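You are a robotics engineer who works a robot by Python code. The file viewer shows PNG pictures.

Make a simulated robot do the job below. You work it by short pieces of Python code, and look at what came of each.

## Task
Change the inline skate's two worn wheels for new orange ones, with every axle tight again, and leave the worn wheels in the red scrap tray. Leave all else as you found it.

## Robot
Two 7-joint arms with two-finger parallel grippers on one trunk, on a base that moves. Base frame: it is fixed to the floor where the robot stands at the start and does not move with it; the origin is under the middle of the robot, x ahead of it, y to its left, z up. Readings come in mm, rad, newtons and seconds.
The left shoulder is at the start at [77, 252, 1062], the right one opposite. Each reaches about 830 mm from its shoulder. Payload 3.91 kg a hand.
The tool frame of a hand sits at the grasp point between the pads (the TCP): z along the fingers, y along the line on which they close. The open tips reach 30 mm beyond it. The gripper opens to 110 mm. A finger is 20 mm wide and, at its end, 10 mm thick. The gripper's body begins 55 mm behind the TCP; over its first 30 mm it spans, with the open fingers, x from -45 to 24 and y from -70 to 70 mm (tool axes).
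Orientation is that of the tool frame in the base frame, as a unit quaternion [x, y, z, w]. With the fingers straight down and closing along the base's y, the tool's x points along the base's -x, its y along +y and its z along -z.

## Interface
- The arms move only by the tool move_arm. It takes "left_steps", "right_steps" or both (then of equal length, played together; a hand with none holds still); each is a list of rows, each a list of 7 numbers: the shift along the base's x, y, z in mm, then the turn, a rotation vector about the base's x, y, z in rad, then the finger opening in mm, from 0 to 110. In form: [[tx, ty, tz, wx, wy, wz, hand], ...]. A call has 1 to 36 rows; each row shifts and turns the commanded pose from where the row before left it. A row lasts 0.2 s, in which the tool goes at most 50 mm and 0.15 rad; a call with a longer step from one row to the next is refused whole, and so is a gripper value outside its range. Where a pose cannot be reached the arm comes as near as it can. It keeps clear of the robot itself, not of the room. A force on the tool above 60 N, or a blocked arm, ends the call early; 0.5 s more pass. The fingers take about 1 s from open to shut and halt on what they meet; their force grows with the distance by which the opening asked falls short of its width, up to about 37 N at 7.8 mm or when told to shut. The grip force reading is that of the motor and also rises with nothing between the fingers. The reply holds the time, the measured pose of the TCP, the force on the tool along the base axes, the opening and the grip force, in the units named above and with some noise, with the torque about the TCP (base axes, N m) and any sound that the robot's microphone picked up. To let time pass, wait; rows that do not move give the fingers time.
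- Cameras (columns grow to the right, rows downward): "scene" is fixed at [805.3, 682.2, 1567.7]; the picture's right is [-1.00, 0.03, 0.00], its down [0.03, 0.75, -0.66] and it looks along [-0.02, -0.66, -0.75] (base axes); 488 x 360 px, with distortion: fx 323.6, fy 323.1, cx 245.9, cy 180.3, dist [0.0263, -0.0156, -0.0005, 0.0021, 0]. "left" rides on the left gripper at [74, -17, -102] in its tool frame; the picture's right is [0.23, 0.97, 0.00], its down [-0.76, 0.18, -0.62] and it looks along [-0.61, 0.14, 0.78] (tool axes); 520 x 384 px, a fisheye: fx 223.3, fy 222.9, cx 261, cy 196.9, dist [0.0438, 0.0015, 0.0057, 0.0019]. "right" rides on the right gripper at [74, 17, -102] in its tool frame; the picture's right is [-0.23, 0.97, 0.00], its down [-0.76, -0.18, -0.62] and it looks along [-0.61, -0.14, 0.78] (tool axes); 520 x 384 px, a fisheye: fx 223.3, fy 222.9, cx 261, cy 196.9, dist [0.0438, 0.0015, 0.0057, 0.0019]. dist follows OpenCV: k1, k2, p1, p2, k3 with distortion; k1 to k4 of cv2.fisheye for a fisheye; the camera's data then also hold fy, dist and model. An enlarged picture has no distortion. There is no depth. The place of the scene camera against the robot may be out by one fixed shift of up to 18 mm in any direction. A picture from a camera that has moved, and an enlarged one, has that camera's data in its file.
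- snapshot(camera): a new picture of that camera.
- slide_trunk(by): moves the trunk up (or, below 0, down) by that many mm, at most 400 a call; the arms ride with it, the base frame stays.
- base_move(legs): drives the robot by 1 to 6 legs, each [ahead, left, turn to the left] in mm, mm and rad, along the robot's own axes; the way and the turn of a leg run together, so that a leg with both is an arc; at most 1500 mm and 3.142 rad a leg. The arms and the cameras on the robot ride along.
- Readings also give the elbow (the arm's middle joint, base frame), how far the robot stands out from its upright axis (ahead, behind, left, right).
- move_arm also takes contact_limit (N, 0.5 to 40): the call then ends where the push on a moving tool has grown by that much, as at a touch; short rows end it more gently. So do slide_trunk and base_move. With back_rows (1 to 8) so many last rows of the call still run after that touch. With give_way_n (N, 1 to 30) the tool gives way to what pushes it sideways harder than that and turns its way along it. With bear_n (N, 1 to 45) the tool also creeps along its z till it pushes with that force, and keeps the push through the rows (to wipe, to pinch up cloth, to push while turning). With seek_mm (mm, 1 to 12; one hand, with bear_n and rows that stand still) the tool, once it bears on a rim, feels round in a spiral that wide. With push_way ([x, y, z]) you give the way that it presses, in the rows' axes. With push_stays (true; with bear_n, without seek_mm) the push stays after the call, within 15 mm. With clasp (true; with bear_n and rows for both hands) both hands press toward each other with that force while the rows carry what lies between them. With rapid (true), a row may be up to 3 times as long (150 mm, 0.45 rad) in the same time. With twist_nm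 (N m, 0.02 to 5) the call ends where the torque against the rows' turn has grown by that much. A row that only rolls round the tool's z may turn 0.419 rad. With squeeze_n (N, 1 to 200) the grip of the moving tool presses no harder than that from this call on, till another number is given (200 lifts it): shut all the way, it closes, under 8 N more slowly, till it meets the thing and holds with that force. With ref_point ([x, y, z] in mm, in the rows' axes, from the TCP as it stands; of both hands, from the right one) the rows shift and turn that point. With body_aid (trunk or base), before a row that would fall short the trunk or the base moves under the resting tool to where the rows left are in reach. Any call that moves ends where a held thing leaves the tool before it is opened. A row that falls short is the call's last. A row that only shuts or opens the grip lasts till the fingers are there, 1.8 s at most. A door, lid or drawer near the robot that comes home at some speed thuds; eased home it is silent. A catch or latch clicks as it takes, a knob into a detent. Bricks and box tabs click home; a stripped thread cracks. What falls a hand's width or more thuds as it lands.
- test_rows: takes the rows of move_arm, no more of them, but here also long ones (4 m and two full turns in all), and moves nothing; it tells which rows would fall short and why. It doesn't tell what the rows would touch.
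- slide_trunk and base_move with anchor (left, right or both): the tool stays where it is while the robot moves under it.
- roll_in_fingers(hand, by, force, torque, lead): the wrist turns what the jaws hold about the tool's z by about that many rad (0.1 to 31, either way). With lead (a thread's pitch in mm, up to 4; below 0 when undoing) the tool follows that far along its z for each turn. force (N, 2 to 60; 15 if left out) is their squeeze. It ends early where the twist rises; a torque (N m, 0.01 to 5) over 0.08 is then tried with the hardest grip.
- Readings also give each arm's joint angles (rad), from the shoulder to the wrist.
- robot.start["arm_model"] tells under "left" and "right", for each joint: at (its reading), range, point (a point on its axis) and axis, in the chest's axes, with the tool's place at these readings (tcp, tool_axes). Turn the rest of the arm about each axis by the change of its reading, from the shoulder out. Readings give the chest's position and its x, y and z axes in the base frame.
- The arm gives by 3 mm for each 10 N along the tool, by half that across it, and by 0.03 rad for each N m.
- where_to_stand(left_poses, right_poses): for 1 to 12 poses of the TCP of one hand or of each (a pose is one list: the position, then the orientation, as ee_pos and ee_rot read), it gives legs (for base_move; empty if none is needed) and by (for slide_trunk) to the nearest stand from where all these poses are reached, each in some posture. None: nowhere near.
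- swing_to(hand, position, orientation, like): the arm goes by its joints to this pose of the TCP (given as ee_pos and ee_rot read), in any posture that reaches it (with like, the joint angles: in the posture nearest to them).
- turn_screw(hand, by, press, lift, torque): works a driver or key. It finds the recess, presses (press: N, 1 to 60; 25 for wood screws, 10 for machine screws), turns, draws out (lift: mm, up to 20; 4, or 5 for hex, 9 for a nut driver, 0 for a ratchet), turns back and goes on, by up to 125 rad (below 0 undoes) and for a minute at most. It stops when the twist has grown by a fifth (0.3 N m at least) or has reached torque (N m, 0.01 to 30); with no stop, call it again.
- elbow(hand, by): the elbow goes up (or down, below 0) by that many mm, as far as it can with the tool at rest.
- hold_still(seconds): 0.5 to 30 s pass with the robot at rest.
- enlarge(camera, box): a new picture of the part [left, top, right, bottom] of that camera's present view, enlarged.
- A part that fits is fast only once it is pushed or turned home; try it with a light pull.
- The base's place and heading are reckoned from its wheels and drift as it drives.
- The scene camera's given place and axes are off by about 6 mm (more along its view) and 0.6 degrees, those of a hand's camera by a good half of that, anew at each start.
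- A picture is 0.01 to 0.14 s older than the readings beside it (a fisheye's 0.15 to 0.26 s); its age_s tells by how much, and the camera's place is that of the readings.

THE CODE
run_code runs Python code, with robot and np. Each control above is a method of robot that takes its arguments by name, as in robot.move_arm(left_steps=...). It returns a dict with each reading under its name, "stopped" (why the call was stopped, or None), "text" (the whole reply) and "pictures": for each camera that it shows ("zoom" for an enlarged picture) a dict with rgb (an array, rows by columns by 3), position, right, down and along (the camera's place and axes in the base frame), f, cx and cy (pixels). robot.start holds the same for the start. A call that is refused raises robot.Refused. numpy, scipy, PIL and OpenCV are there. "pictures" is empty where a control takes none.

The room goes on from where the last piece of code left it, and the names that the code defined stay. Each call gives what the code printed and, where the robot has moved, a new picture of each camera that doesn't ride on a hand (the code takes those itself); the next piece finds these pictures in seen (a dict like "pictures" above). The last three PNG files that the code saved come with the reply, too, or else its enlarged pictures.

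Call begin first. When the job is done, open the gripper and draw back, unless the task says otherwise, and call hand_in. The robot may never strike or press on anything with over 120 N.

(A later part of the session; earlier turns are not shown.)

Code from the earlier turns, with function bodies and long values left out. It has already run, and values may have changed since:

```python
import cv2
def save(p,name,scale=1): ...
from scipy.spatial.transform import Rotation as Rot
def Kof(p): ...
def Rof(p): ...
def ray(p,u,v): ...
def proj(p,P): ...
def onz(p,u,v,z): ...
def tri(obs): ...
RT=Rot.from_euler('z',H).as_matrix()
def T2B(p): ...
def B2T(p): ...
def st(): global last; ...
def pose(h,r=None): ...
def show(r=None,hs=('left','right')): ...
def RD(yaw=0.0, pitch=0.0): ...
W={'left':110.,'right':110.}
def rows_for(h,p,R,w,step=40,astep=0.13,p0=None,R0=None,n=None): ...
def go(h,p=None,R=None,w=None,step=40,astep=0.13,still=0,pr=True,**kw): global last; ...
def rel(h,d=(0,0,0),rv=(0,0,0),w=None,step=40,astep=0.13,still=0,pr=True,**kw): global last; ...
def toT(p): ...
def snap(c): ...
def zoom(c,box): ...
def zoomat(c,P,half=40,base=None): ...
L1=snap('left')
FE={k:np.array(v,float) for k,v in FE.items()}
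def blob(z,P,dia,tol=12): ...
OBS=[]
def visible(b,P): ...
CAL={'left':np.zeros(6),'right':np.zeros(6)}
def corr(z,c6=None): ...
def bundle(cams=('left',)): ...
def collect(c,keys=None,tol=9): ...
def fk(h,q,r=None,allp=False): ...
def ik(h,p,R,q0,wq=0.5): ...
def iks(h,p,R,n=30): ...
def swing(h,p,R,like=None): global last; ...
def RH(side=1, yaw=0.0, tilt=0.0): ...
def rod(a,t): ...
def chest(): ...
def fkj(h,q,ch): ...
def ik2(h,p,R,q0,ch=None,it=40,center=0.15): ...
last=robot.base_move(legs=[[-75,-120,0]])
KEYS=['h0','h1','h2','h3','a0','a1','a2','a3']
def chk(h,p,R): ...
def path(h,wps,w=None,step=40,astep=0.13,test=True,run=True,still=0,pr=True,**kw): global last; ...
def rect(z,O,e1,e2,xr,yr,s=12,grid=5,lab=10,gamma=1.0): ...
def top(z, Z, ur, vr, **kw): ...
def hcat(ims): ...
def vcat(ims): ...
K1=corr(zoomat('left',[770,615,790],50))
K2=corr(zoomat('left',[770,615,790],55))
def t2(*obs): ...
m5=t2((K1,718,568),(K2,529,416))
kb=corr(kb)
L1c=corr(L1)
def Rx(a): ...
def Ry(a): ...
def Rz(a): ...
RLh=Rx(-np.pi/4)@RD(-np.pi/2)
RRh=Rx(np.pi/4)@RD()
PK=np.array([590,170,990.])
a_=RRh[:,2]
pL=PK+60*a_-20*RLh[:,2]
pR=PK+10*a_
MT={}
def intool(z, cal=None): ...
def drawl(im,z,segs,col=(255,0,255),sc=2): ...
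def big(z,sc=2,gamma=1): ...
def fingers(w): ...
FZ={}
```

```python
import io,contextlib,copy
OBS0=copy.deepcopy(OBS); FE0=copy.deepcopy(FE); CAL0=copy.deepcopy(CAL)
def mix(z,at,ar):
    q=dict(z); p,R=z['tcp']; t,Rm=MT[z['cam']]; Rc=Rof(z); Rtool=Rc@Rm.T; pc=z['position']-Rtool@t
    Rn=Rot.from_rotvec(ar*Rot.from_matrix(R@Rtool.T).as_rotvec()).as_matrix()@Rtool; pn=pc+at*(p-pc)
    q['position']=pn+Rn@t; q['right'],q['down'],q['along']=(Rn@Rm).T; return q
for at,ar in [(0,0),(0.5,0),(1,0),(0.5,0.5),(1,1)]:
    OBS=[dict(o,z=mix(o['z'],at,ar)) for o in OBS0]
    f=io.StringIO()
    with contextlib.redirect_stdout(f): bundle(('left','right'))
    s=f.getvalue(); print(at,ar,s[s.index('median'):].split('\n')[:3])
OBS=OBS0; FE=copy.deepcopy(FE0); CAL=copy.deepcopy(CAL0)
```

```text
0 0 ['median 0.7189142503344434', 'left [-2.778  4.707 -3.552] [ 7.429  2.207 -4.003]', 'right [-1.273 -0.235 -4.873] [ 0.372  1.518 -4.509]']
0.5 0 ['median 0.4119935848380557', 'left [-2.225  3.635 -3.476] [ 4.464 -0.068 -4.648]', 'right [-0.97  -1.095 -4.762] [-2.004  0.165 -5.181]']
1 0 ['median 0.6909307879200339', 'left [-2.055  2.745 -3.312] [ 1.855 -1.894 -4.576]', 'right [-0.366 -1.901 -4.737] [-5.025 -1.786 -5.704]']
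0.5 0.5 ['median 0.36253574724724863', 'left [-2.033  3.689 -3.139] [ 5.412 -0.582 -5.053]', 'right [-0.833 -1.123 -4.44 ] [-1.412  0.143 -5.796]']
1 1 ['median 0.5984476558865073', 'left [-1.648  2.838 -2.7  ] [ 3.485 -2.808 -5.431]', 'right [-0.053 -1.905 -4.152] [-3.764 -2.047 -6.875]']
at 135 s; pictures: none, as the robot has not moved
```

```python
OBS=[dict(o,z=mix(o['z'],.5,.5)) for o in OBS0]
f=io.StringIO()
with contextlib.redirect_stdout(f): bundle(('left','right'))
print({k:FE[k].round(1) for k in KEYS})
def campose(h):
    z=snap(h); t,Rm=MT[h]; Rt=Rof(z)@Rm.T; return z['position']-Rt@t,Rt
path('right',[([560,-60,1040],RD())],pr=False)
p0,R0=pose('left'); cum=np.zeros(3); log=[]
for d in [(0,0,0),(0,0,.2),(0,0,.2),(0,0,.5),(0,0,1),(0,0,2),(0,0,5),(0,0,10),(0,0,-10),(0,0,-5),(0,0,-2),(0,0,-1.9),(5,0,0),(0,5,0),(-5,0,0),(0,-5,0)]:
    rel('left',d,still=2,pr=False); cum+=d; p,R=pose('left'); pc,Rc=campose('left'); pf,Rf=fk('left',last['left_joint angles'])
    print(cum,(p-p0-cum).round(1),(pc-p0-cum).round(1),(pf-p0-cum).round(1),(Rot.from_matrix(Rc@R0.T).as_rotvec()*1000).round(1))
```

```text
{'h0': array([771.4, 336.1, 804.6]), 'h1': array([772.7, 386.2, 804.3]), 'h2': array([774.2, 436.4, 804. ]), 'h3': array([775.7, 486.8, 803.7]), 'a0': array([666.8,  -5.9, 877.1]), 'a1': array([669.1,  73.8, 876.7]), 'a2': array([671.3, 153.7, 875.9]), 'a3': array([673.2, 233.4, 876. ])}
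[0. 0. 0.] [ 0.   0.  -0.1] [-2.9 -1.9  1.2] [-1.1  0.  -0.1] [-1.9 -1.2 -0. ]
[0.  0.  0.2] [ 0.   0.  -0.3] [-2.9 -1.9  1. ] [-1.1  0.  -0.3] [-1.9 -1.2 -0. ]
[0.  0.  0.4] [-1.   0.3  0.3] [-2.6  0.1  1.2] [-2.   1.2 -0.4] [-1.2 -2.1  1.1]
[0.  0.  0.9] [-1.4  0.6  1.1] [-3.7 -0.1  1.2] [-2.4  0.4  0.7] [-1.9  0.1  0.1]
[0.  0.  1.9] [-2.1 -0.6  0.7] [-2.3  0.6  0.9] [-1.5  0.9  1. ] [-2.3 -0.8  1.3]
[0.  0.  3.9] [-2.4  0.7 -0.8] [-2.6 -0.1  0.5] [-1.3  0.8  0.7] [-0.2 -0.7  0.2]
[0.  0.  8.9] [-0.4  1.4 -0.5] [-2.6 -0.3 -0.4] [-0.5  1.6  0.6] [ 0.6 -0.7  1.6]
[ 0.   0.  18.9] [-0.1  0.8  0.8] [-2.7  0.9  0.3] [-0.8  0.9  0.3] [-0.9 -0.2  1.5]
[0.  0.  8.9] [-0.5  1.3  1.2] [-1.8  1.3  2.5] [-0.6  2.3  0.3] [-1.5 -2.   1.7]
[0.  0.  3.9] [0.3 1.8 0.4] [-2.5  1.   0.7] [-0.6  2.   0.9] [-0.7 -0.1  0.2]
[0.  0.  1.9] [-1.4  1.   0.8] [-2.3  0.8 -0.5] [-1.8  2.  -0. ] [-1.7 -1.5  2.1]
[ 0.  0. -0.] [-0.3 -0.6 -0.3] [-1.5  0.2  0.5] [-1.2  1.  -0.4] [-0.1  0.5 -0.3]
[ 5.  0. -0.] [-1.7  0.9  0.9] [-3.2 -0.9  1.5] [-1.7  1.1 -0.4] [0.  0.6 1.2]
[ 5.  5. -0.] [-1.5  1.8  0.4] [-2.9  1.8  1.2] [-1.3  1.8  0.4] [-1.1  0.2 -0.3]
[ 0.  5. -0.] [-2.4  0.6 -0.1] [-2.9  1.  -0.4] [-1.1  2.5 -0.2] [-1.9 -0.8 -0.3]
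[ 0.  0. -0.] [-1.3  0.9  0.1] [-3.   0.5  1.2] [-1.6  1.5  0.3] [-1.4 -1.3  1.8]
at 149 s; pictures: scene
```

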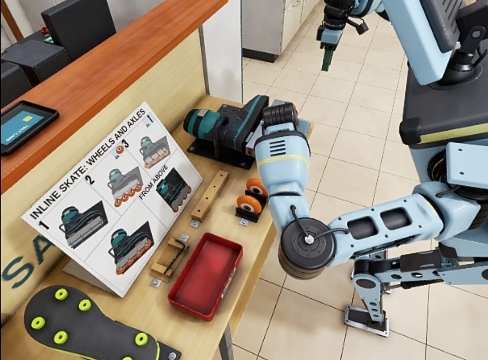

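```python
def raw(h,r=None):
    r=r or last
    return B2T(r[h+'_ee_pos']), RT.T@Rot.from_quat(r[h+'_ee_rot']).as_matrix()
EST={h:[*raw(h),1] for h in ('left','right')}
def pose(h,r=None): return EST[h][0].copy(),EST[h][1].copy()
def reset(h): EST[h]=[*raw(h),1]
def fuse(h,rows):
    p,R,n=EST[h]
    for r_ in rows: p=p+B2T(r_[:3]); R=Rot.from_rotvec(B2T(r_[3:6])).as_matrix()@R
    pm,Rm=raw(h); dr=Rot.from_matrix(Rm@R.T).as_rotvec()
    if last['stopped'] or np.linalg.norm(pm-p)>4.5 or np.linalg.norm(dr)>0.02:
        if not last['stopped']: print('off command by',(pm-p).round(1),dr.round(3))
        return reset(h)
    if np.abs(np.array(rows)[:,:6]).sum()<0.3: EST[h]=[p,R,n]; return
    n=min(n+1,7); EST[h]=[p+(pm-p)/n,Rot.from_rotvec(dr/n).as_matrix()@R,n]
def send(h,rows,**kw):
    global last
    while rows:
        part=rows[:36]; last=robot.move_arm(**{h+'_steps':part},**kw); rows=rows[36:]
        if any(k in kw for k in ('bear_n','give_way_n','ref_point')): reset(h)
        else: fuse(h,part)
        if last['stopped']: break
def show(r=None,hs=('left','right')):
    r=r or last
    for h in hs:
        p,R=pose(h); pm,Rm=raw(h)
        print(h,'p',p.round(1),'d',(pm-p).round(1),'x',R[:,0].round(3),'z',R[:,2].round(3),'F',B2T(r[h+'_force']).round(1),'M',B2T(r[h+'_moment']).round(2),'w',r[h+'_width'],'g',r[h+'_finger_force'],'q',np.round(r[h+'_joint angles'],2))
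    ex=[l for l in r['text'].split('\n') if not l.startswith(('left_','right_','t:','trunk travel','robot x','stands out','chest ')) and 'joints allow' not in l]
    if r['stopped'] or ex: print('  t',r['t'],'stopped',r['stopped'],ex)
def path(h,wps,w=None,step=40,astep=0.13,test=True,run=True,still=0,pr=True,**kw):
    if w is not None: W[h]=float(w)
    p0,R0=pose(h); rows=[]
    for p,R in wps:
        R=R0 if R is None else R; p=p0 if p is None else np.array(p,float)
        rows+=rows_for(h,p,R,W[h],step,astep,p0,R0); p0,R0=p,R
    if test:
        t=robot.test_rows(**{h+'_steps':rows[:36]})['text']
        if 'every row' not in t: print('TEST',len(rows),t[:500]); raise RuntimeError('not in reach')
    if not run: return True
    send(h,rows+[[0,0,0,0,0,0,W[h]]]*still,**kw)
    if pr or last['stopped']: show(hs=(h,))
    return not last['stopped']
def go(h,p=None,R=None,**kw): return path(h,[(p,R)],**kw)
def rel(h,d=(0,0,0),rv=(0,0,0),**kw):
    p,R=pose(h); kw.setdefault('test',False); return go(h,p+np.array(d,float),Rot.from_rotvec(rv).as_matrix()@R,**kw)
def grip(h,w,n=1,**kw):
    W[h]=float(w); send(h,[[0,0,0,0,0,0,W[h]]]*(n+1),**kw); show(hs=(h,))
def swing(h,p,R,like=None):
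    global last
    kw={} if like is None else dict(like=[float(x) for x in like])
    last=robot.swing_to(hand=h,position=[float(x) for x in T2B(p)],orientation=[float(x) for x in Rot.from_matrix(RT@R).as_quat()],**kw); reset(h); show(hs=(h,))
def cz(z): return corr(mix(z,.8,.8))
def look(c,P,half=40):
    b=cz(snap(c)); return cz(zoomat(c,P,half,b))
def lookT(c,Pt,half=40):
    p,R=pose(c); return look(c,p+R@np.array(Pt,float),half)
KY=-0.112; RK=RD(-np.pi/2+KY); ka=RK[:,0]
KC=np.array([760.2,595.5,798]); KG=KC+ka*57+[0,0,20]; print(ka,KG)
path('left',[([620,400,1010],RD(-np.pi/2)),([720,600,960],RK)])
go('left',KG+[0,0,70]); go('left',KG+[0,0,35]); go('left',KG+[0,0,22]); st()
z=look('left',KG-[0,0,15],60); p,R=pose('left')
im=big(z); drawl(im,z,[(KC,KC+92*ka)],(255,255,0)); drawl(im,z,[(p+R@a-[0,0,22],p+R@b-[0,0,22]) for a,b in fingers(18)]); save(im,'a.png')
```

```text
[0.112 0.994 0.   ] [766.571 652.143 818.   ]
left p [719.1 600.3 958.6] d [-0.9  0.3 -1.4] x [0.111 0.994 0.001] z [-0.002  0.002 -1.   ] F [ 0.5 -0.4 -0.7] M [-0.    0.01  0.03] w 18.4 g 0.0 q [ 2.25  0.89 -1.49  1.2   1.58 -1.76 -1.37]
left p [767.1 651.9 888.5] d [ 1.1 -0.5  0.9] x [0.111 0.994 0.001] z [-0.004  0.002 -1.   ] F [-0.6  0.5  0.1] M [ 0.03 -0.01  0.03] w 18.4 g 0.1 q [ 2.13  0.73 -1.5   0.74  1.52 -1.63 -1.67]
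left p [766.8 652.2 853.4] d [0.6 0.3 1.1] x [0.111 0.994 0.002] z [-0.004  0.002 -1.   ] F [-0.2 -0.2  1.3] M [-0.01 -0.   -0.03] w 18.4 g 0.0 q [ 2.07  0.73 -1.48  0.75  1.5  -1.57 -1.67]
left p [766.5 652.3 840.2] d [-0.2  0.7  0.9] x [0.111 0.994 0.001] z [-0.003  0.002 -1.   ] F [ 0.5 -0.2 -0.2] M [-0.    0.03 -0.02] w 18.4 g 0.0 q [ 2.09  0.73 -1.58  0.75  1.57 -1.52 -1.66]
at 155 s; pictures: scene, a.png
```

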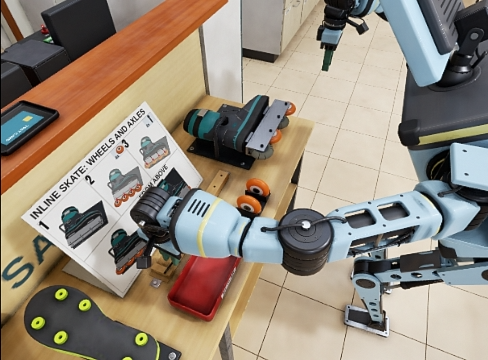

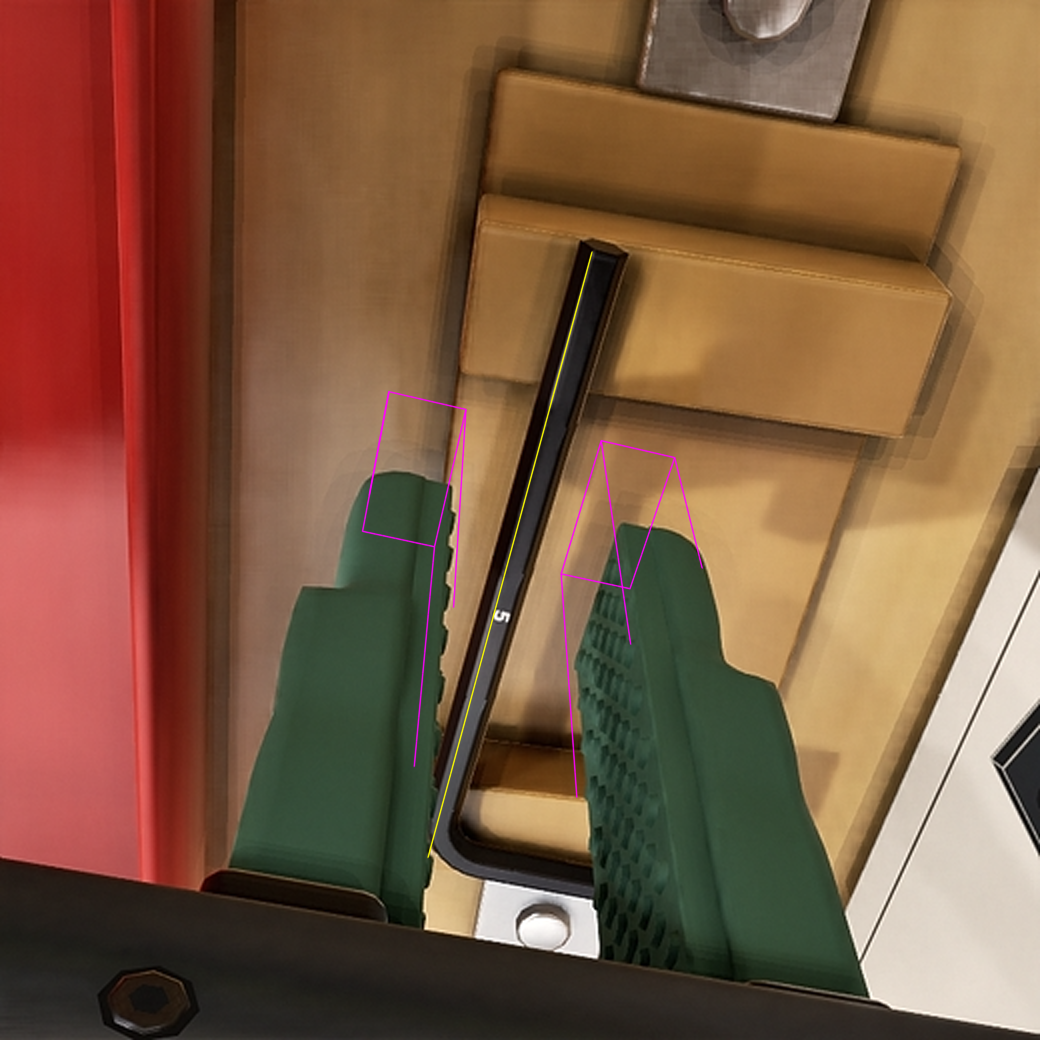

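```python
KG=KG+[0.7,0,1]
ok=go('left',KG,contact_limit=5,step=5)
if ok:
    grip('left',0,n=2)
    z=lookT('left',[0,0,20],60); save(z,'a.png',2)
    KPICK=pose('left')
    rel('left',[0,0,25],step=8); st()
    z=lookT('left',[0,0,20],60); save(z,'b.png',2)
```

```text
left p [767.2 652.1 819. ] d [-0.6 -0.3 -0.1] x [0.111 0.994 0.001] z [-0.003  0.001 -1.   ] F [-0.9 -0.4 -0.7] M [-0.01 -0.    0.  ] w 18.4 g 0.0 q [ 2.05  0.72 -1.57  0.74  1.57 -1.49 -1.67]
left p [767.2 652.1 819. ] d [-0.6 -0.3  0. ] x [0.111 0.994 0.001] z [-0.003  0.001 -1.   ] F [-0.1 -0.3 -0.5] M [ 0.02  0.04 -0.06] w 4.4 g 36.9 q [ 2.05  0.72 -1.57  0.74  1.57 -1.49 -1.67]
left p [767.2 652.  844. ] d [ 0.4 -0.3  0. ] x [0.111 0.994 0.001] z [-0.003  0.001 -1.   ] F [-0.5 -0.4 -1. ] M [-0.02  0.    0.01] w 4.4 g 36.8 q [ 2.09  0.73 -1.56  0.75  1.56 -1.54 -1.67]
at 159 s; pictures: scene, a.png, b.png
```

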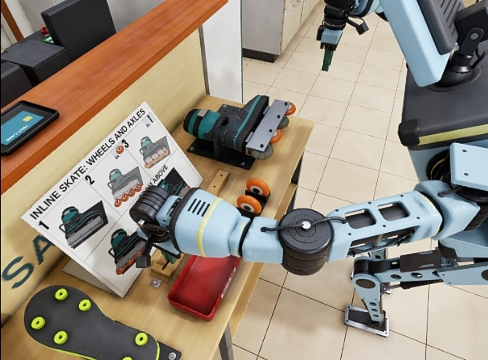

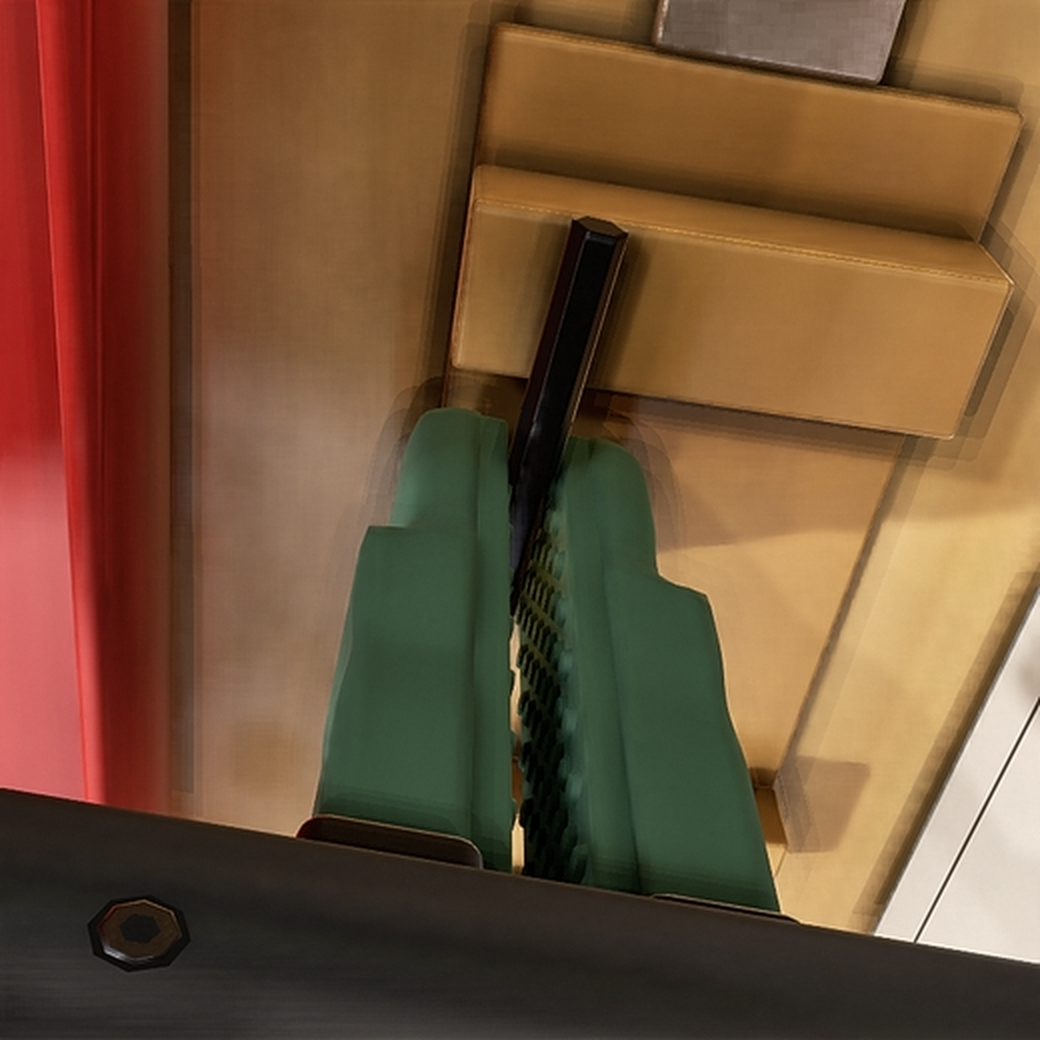

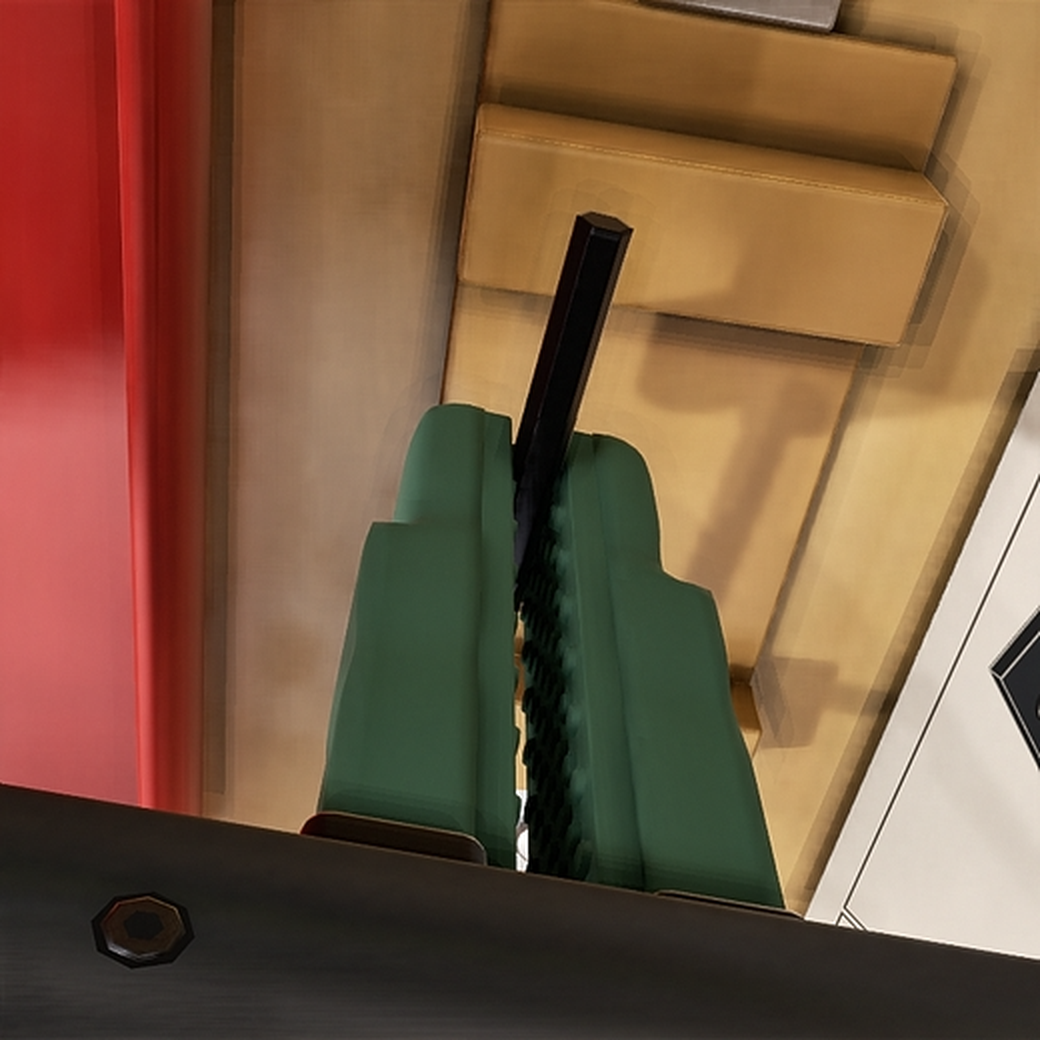

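```python
PK=np.array([590,170,1000.]); a_=RLh[:,0]
pL=PK+57*a_-21*RLh[:,2]
path('left',[(KG+[0,0,70],None),([720,600,960],RK),([620,400,1010],RD(-np.pi/2)),(pL,RLh)],step=30)
pR=PK+10*a_-4*RRh[:,0]
path('right',[([580,0,1060],RD()),(pR-70*a_,RRh)],w=22); rel('right',15*a_); st()
def keysegs(c,a,b): return [(c,c+92*a),(c,c+33.5*b)]
z=look('right',PK+30*a_,55); p,R=pose('left'); kc=p+R@[-57,0,21]
save(drawl(big(z),z,keysegs(kc,R[:,0],R[:,1])),'a.png'); HZ1=z
save(toT(robot.enlarge(camera='scene',box=[250,60,340,150])['pictures']['zoom']),'c.png',2)
```

```text
left p [589.7 225.2 974.6] d [-1.8  0.4  0.3] x [-0.     0.707 -0.707] z [-0.    -0.707 -0.707] F [ 0.  -0.3 -0.3] M [ 0.01 -0.03  0.  ] w 4.4 g 37.2 q [ 2.03  0.74 -1.28  1.97  1.87 -1.06 -0.4 ]
right p [ 594.1  127.9 1042.5] d [0.1 0.3 0.1] x [-1.    -0.002  0.   ] z [-0.001  0.707 -0.708] F [-0.5  0.3 -0.6] M [ 0.02 -0.01  0.01] w 21.6 g 0.1 q [ 2.14  0.7  -1.24  1.9  -1.18  1.15 -1.92]
right p [ 594.1  138.7 1032.3] d [-0.   0.4  0.7] x [-1.    -0.002  0.001] z [-0.002  0.706 -0.708] F [ 0.2  0.3 -0.8] M [ 0.01  0.03 -0.01] w 21.6 g 0.0 q [ 2.13  0.67 -1.25  1.9  -1.22  1.13 -1.91]
at 167 s; pictures: scene, a.png, c.png
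```

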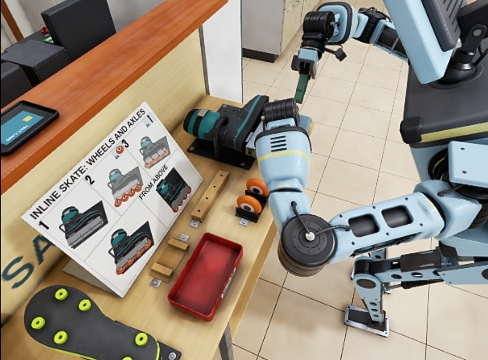

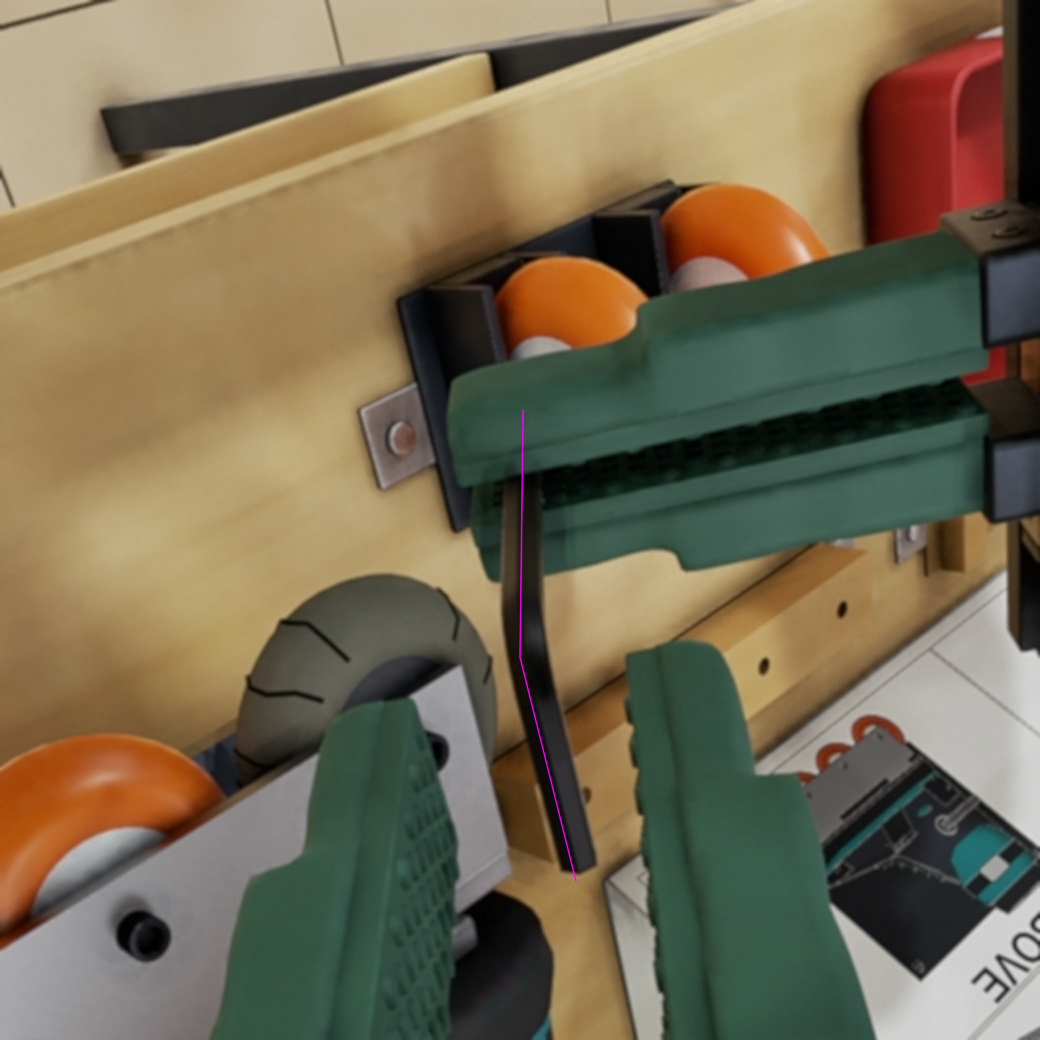

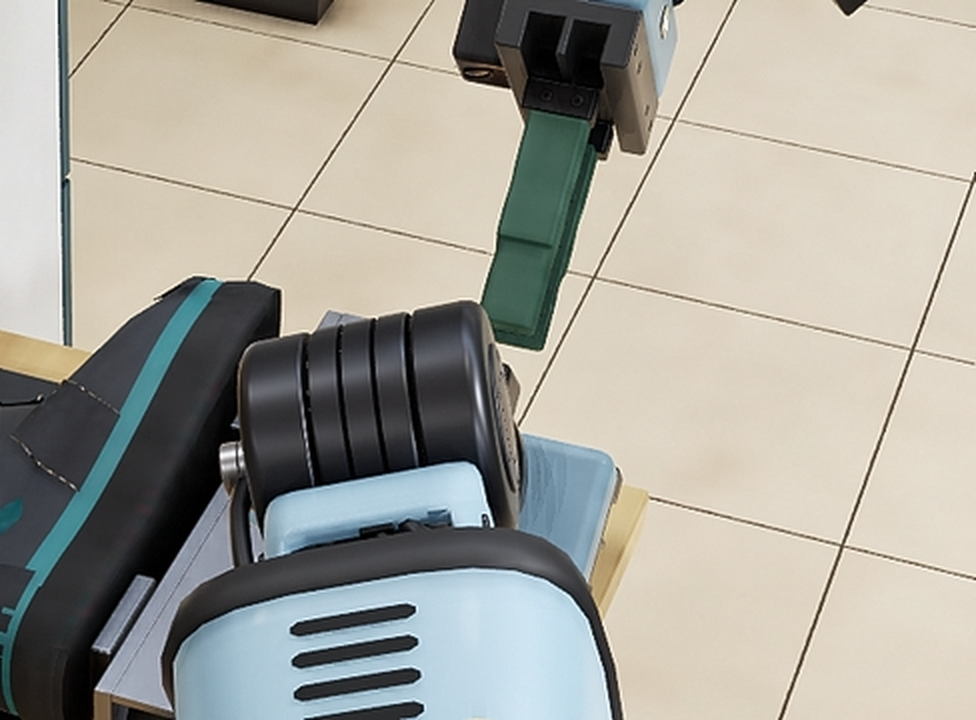

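```python
ok=go('right',pR+0.4*RRh[:,1],RRh,contact_limit=4,step=5); st()
z=lookT('right',[0,0,25],70); zt=intool(z); save(drawl(big(z,gamma=.7),zt,keysegs(np.array([4,0,-10.]),np.array([0,0,1.]),np.array([-1.,0,0]))),'a.png')
z=lookT('left',[-15,0,20],70); save(z,'b.png',2); show()
```

```text
right p [593.9 177.9 992.8] d [-0.2  1.7 -1.4] x [-1.     0.001 -0.002] z [ 0.002  0.707 -0.707] F [ 0.6 -0.6 -0.5] M [0.01 0.01 0.02] w 21.6 g 0.2 q [ 2.11  0.59 -1.34  1.91 -1.32  1.02 -1.85]
left p [589.7 225.2 974.6] d [-0.6  1.   0.6] x [-0.     0.707 -0.707] z [-0.    -0.707 -0.707] F [ 0.5 -0.1  0. ] M [ 0.02 -0.    0.02] w 4.4 g 36.9 q [ 2.03  0.74 -1.28  1.97  1.87 -1.06 -0.4 ]
right p [593.9 177.9 992.8] d [-0.2  1.6 -1.1] x [-1.     0.001 -0.002] z [ 0.002  0.707 -0.707] F [-0.5 -0.2  0.7] M [-0.01 -0.   -0.03] w 21.6 g 0.2 q [ 2.11  0.59 -1.34  1.91 -1.32  1.02 -1.85]
at 170 s; pictures: scene, a.png, b.png
```

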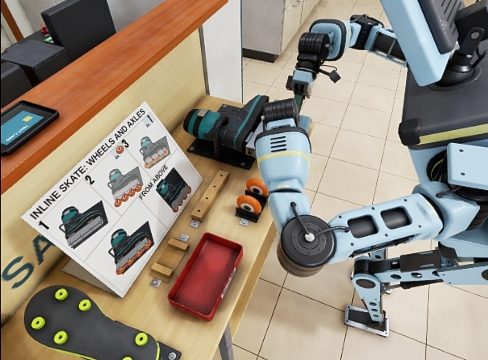

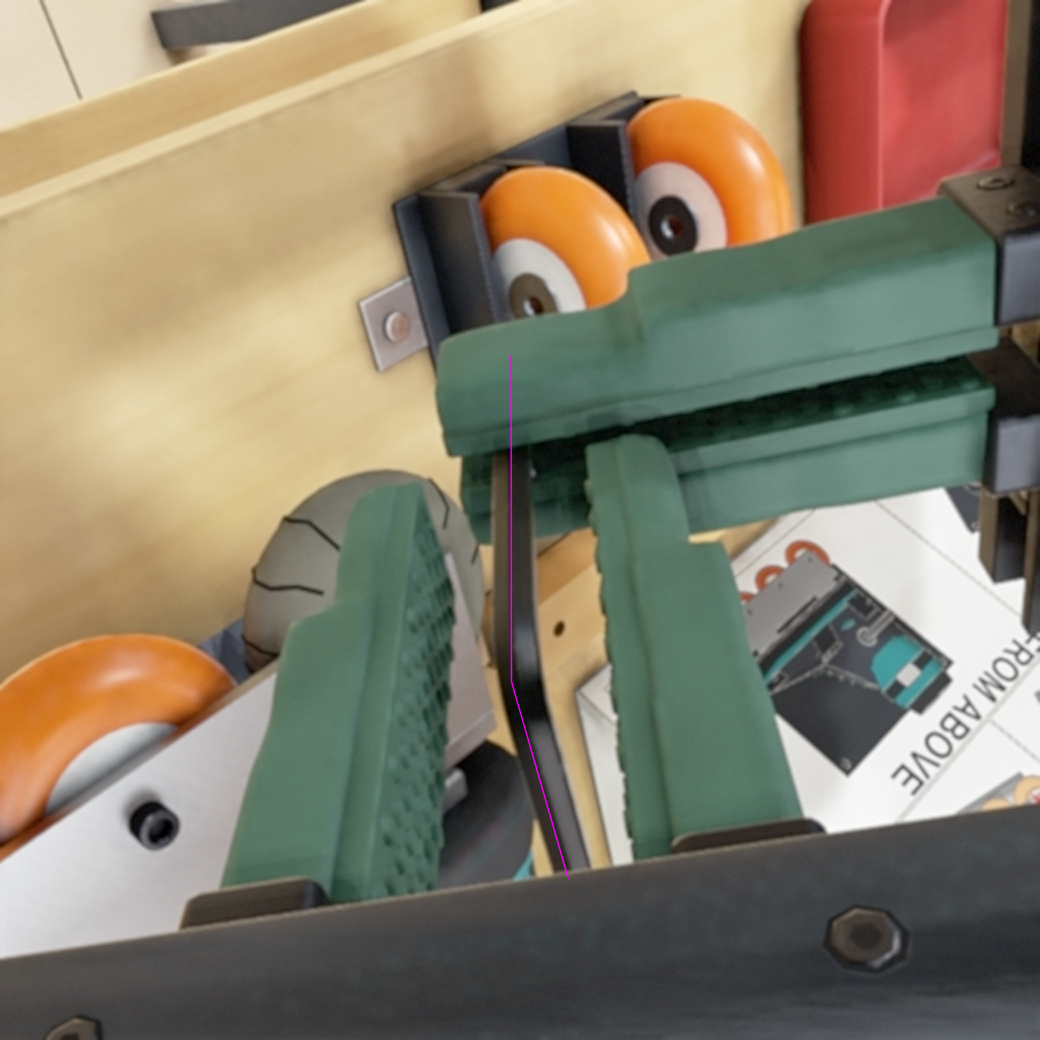

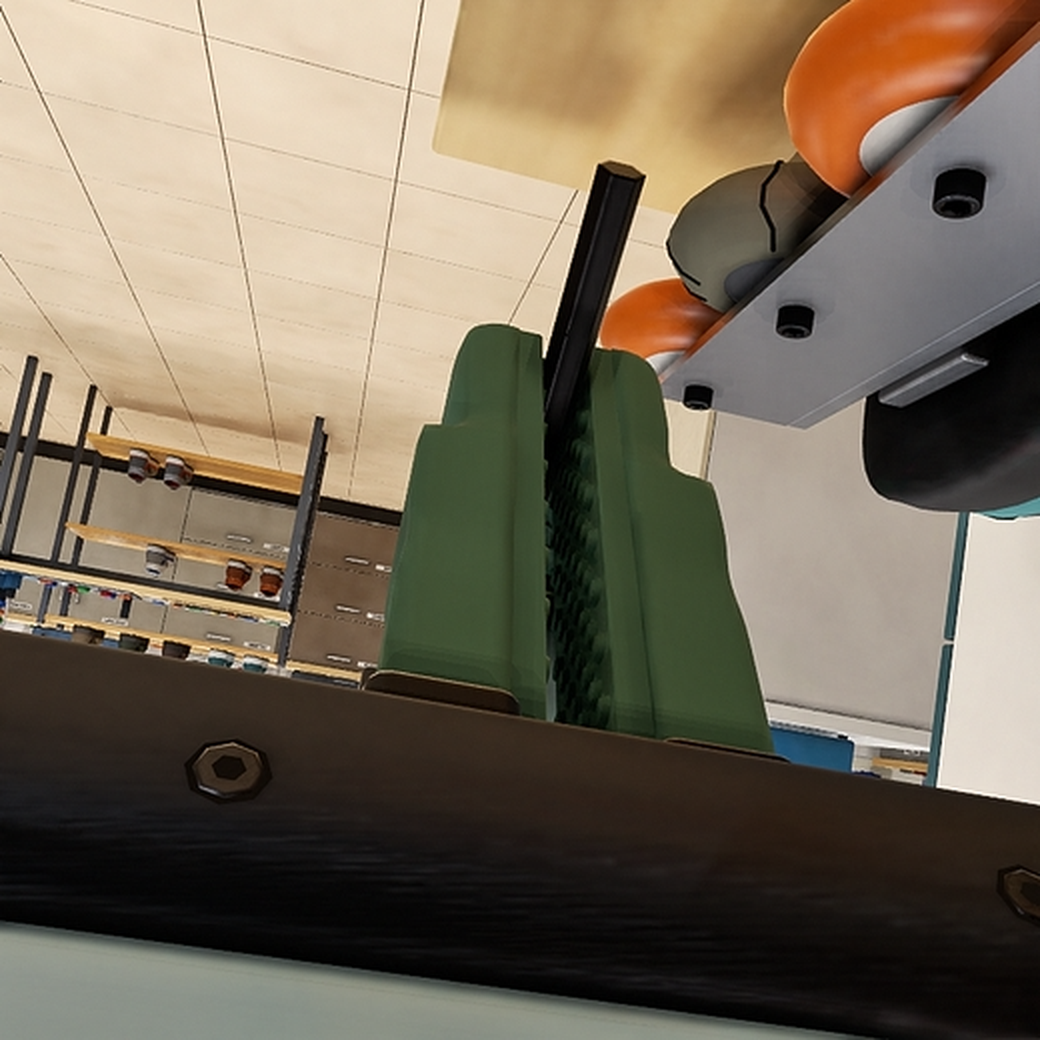

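```python
rel('right',0.3*RRh[:,1],pr=False)
grip('right',0,n=2); show(hs=('left',))
if 2.5<last['right_width']<6.5:
    HO=(pose('left'),pose('right'))
    grip('left',24,n=2)
    rel('left',-50*RLh[:,2],step=10); st()
    z=lookT('right',[0,0,45],60); zt=intool(z); save(drawl(big(z,gamma=.7),zt,keysegs(np.array([4,0,-10.]),np.array([0,0,1.]),np.array([-1.,0,0]))),'a.png'); RK1=zt
    show()
```

```text
right p [594.1 178.2 992.7] d [ 0.9  0.2 -0.9] x [-1.     0.002 -0.003] z [ 0.004  0.707 -0.707] F [-0.1  0.2 -0.9] M [-0.02  0.01  0.  ] w 4.4 g 37.7 q [ 2.11  0.59 -1.34  1.9  -1.32  1.02 -1.85]
left p [589.7 225.2 974.6] d [-0.6  0.9  0.6] x [-0.     0.707 -0.707] z [-0.    -0.707 -0.707] F [-0.  -0.2 -1.3] M [ 0.01  0.01 -0.03] w 4.4 g 37.7 q [ 2.03  0.74 -1.28  1.97  1.87 -1.06 -0.4 ]
left p [589.7 225.2 974.6] d [-0.6  0.9  0.6] x [-0.     0.707 -0.707] z [-0.    -0.707 -0.707] F [-0.6 -0.1  0.2] M [ 0.01  0.03 -0.01] w 23.4 g 0.1 q [ 2.03  0.74 -1.28  1.97  1.87 -1.06 -0.4 ]
left p [ 589.7  260.6 1010. ] d [-0.3  0.4  0.5] x [-0.001  0.707 -0.707] z [-0.    -0.707 -0.707] F [-0.   0.1 -0.5] M [ 0.01 -0.03  0.01] w 23.4 g 0.1 q [ 2.06  0.82 -1.21  1.96  1.97 -1.15 -0.45]
left p [ 589.7  260.6 1010. ] d [-0.2 -0.   0.4] x [-0.001  0.707 -0.707] z [-0.    -0.707 -0.707] F [0.4 0.1 0. ] M [-0.02 -0.01 -0.03] w 23.4 g 0.0 q [ 2.06  0.82 -1.21  1.96  1.97 -1.15 -0.45]
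right p [594.1 178.2 992.7] d [ 0.9  0.1 -1. ] x [-1.     0.002 -0.003] z [ 0.004  0.707 -0.707] F [-0.5  0.2  0.1] M [-0.01 -0.01 -0.01] w 4.4 g 37.2 q [ 2.11  0.59 -1.34  1.9  -1.32  1.02 -1.85]
at 174 s; pictures: scene, a.png
```

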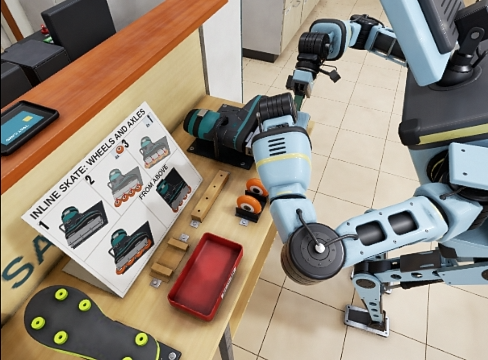

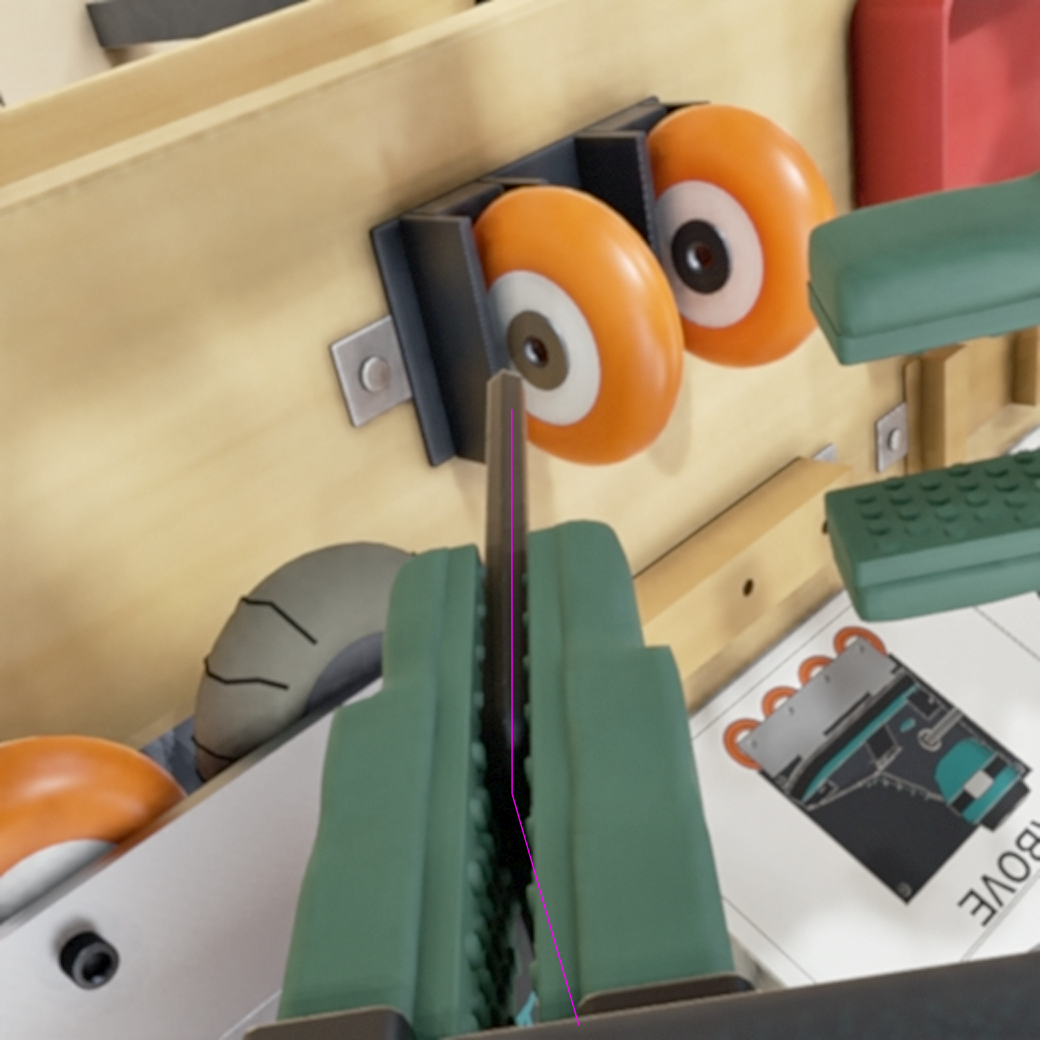

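```python
go('left',[635,300,1050],RLh)
go('right',[625,150,1010],RD(),step=20); rel('right',[-1,0,0],pr=False); rel('right',[1,0,0],pr=False); st()
def inframe(z,h):
    p,R=pose(h); q=dict(z); q['position']=R.T@(z['position']-p); q['right'],q['down'],q['along']=(R.T@Rof(z)).T; return q
p,R=pose('right'); z=look('left',p+R@[0,0,45],45); save(z,'a.png',2)
zr=inframe(z,'right'); save(rect(zr,[0,0,0],[1,0,0],[0,0,-1],(-40,25),(-95,20),s=9,gamma=.7),'b.png')
```

```text
left p [ 634.6  299.9 1050.2] d [-2.1 -0.6  1. ] x [-0.     0.707 -0.707] z [-0.001 -0.707 -0.707] F [ 0.   0.  -0.8] M [-0.01 -0.01  0.02] w 23.4 g 0.1 q [ 2.1   0.8  -1.16  1.75  2.07 -1.3  -0.6 ]
right p [ 624.9  150.  1010.1] d [-0.3 -0.1  0.6] x [-1.     0.001 -0.   ] z [ 0.     0.001 -1.   ] F [0.2 0.5 0.5] M [ 0.    0.   -0.01] w 4.4 g 36.8 q [ 2.42  0.26 -1.54  1.52 -1.3   1.68 -1.85]
at 179 s; pictures: scene, a.png, b.png
```

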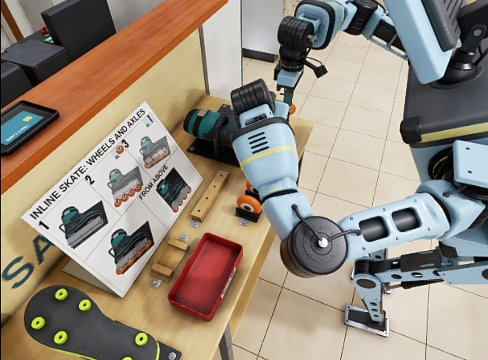

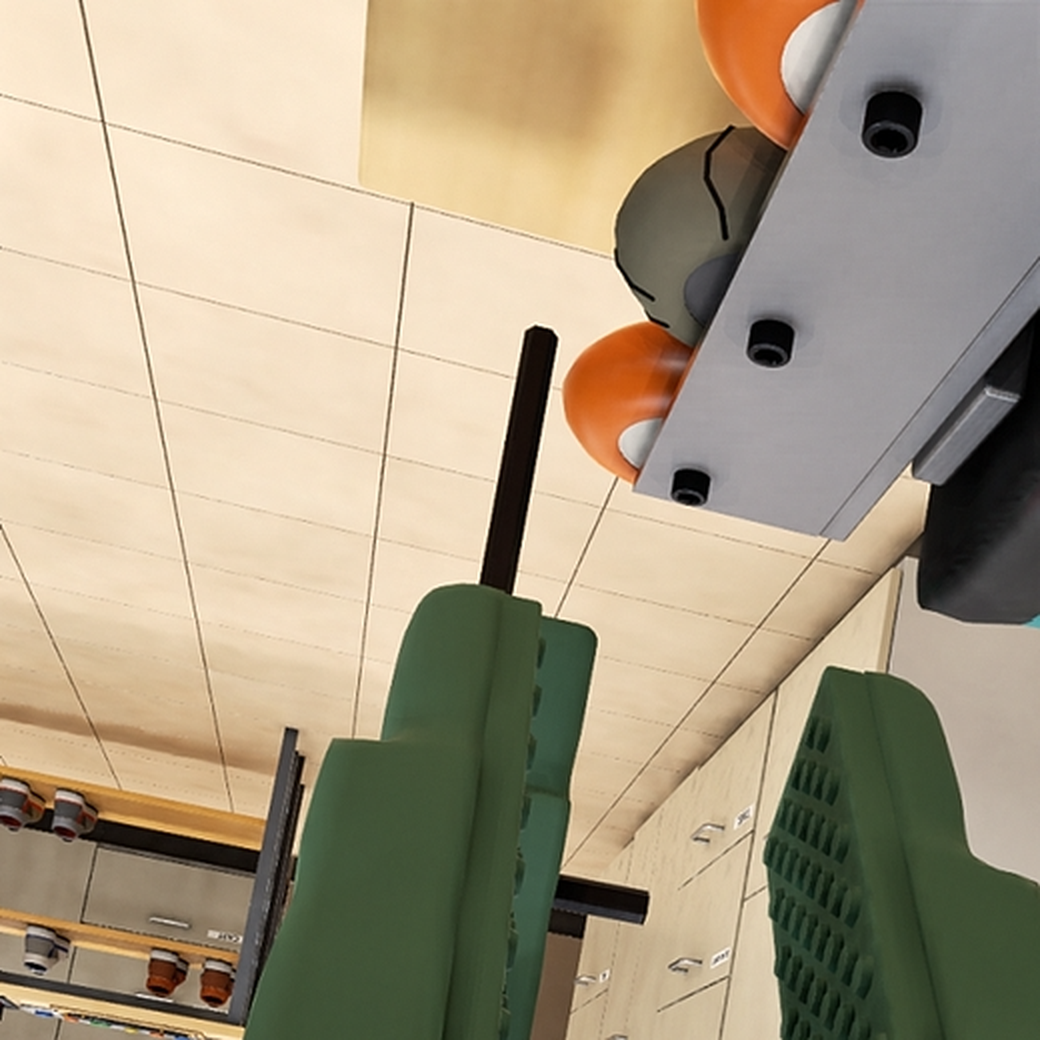

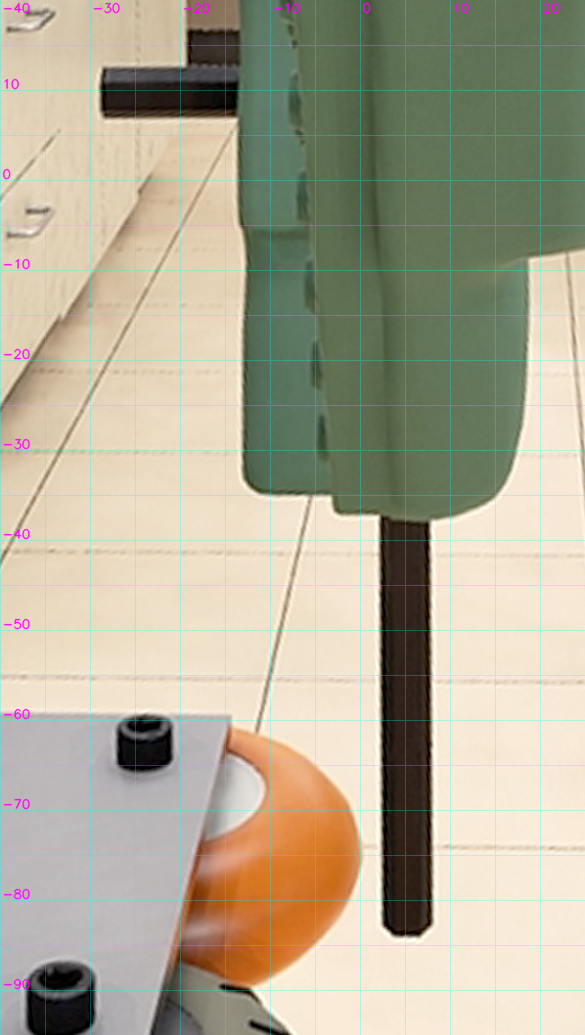

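```python
TIP=np.array([5.2,-0.5,83.]); HT=880.0
AX={k:np.r_[FE[k][:2],HT] for k in ('a0','a1','a2','a3')}
def keyto(P,R=None,**kw):
    R=RD() if R is None else R
    return go('right',np.array(P,float)-R@TIP,R,**kw)
def observe(P,dist=1.0): go('left',np.array(P)+[10,170*dist,130*dist],RLh,w=110,pr=False)
observe(AX['a3'])
keyto(AX['a3']+[0,0,30]); keyto(AX['a3']+[0,0,6],step=8); st()
def twoview(P,half=14,zr=(-12,22),gamma=.6,cams=('left','right'),name='a.png'):
    ims=[];out=[]
    for c in cams:
        z=look(c,P,max(half,24)); d=np.array(P)-z['position']; e=np.array([d[1],-d[0],0]); e/=np.linalg.norm(e)
        ims.append(rect(z,P,e,[0,0,1],(-half,half),zr,s=18,gamma=gamma,lab=5)); print(c,'image right =',e.round(2),'view down %.0f deg'%np.degrees(np.arctan2(-d[2],np.hypot(d[0],d[1])))); out.append(z)
    save(hcat(ims),name); return out
zs=twoview(AX['a3']); save(zs[1],'b.png',2)
```

```text
right p [678.5 233.6 993. ] d [ 0.5 -1.5  0.3] x [-1.    -0.001  0.   ] z [-0.  0. -1.] F [-0.5  1.   0.1] M [-0.04  0.01  0.01] w 4.4 g 37.1 q [ 2.39 -0.06 -1.58  1.03 -1.33  1.67 -2.04]
right p [678.3 234.  969. ] d [-0.9  0.7 -0. ] x [-1.    -0.001  0.   ] z [-0.     0.001 -1.   ] F [ 0.6  0.4 -0.4] M [ 0.03 -0.01  0.04] w 4.4 g 36.8 q [ 2.35 -0.05 -1.6   1.06 -1.36  1.64 -2.02]
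left image right = [-1.   -0.03  0.  ] view down 27 deg
right image right = [-0.23 -0.97  0.  ] view down 69 deg
at 183 s; pictures: scene, a.png, b.png
```

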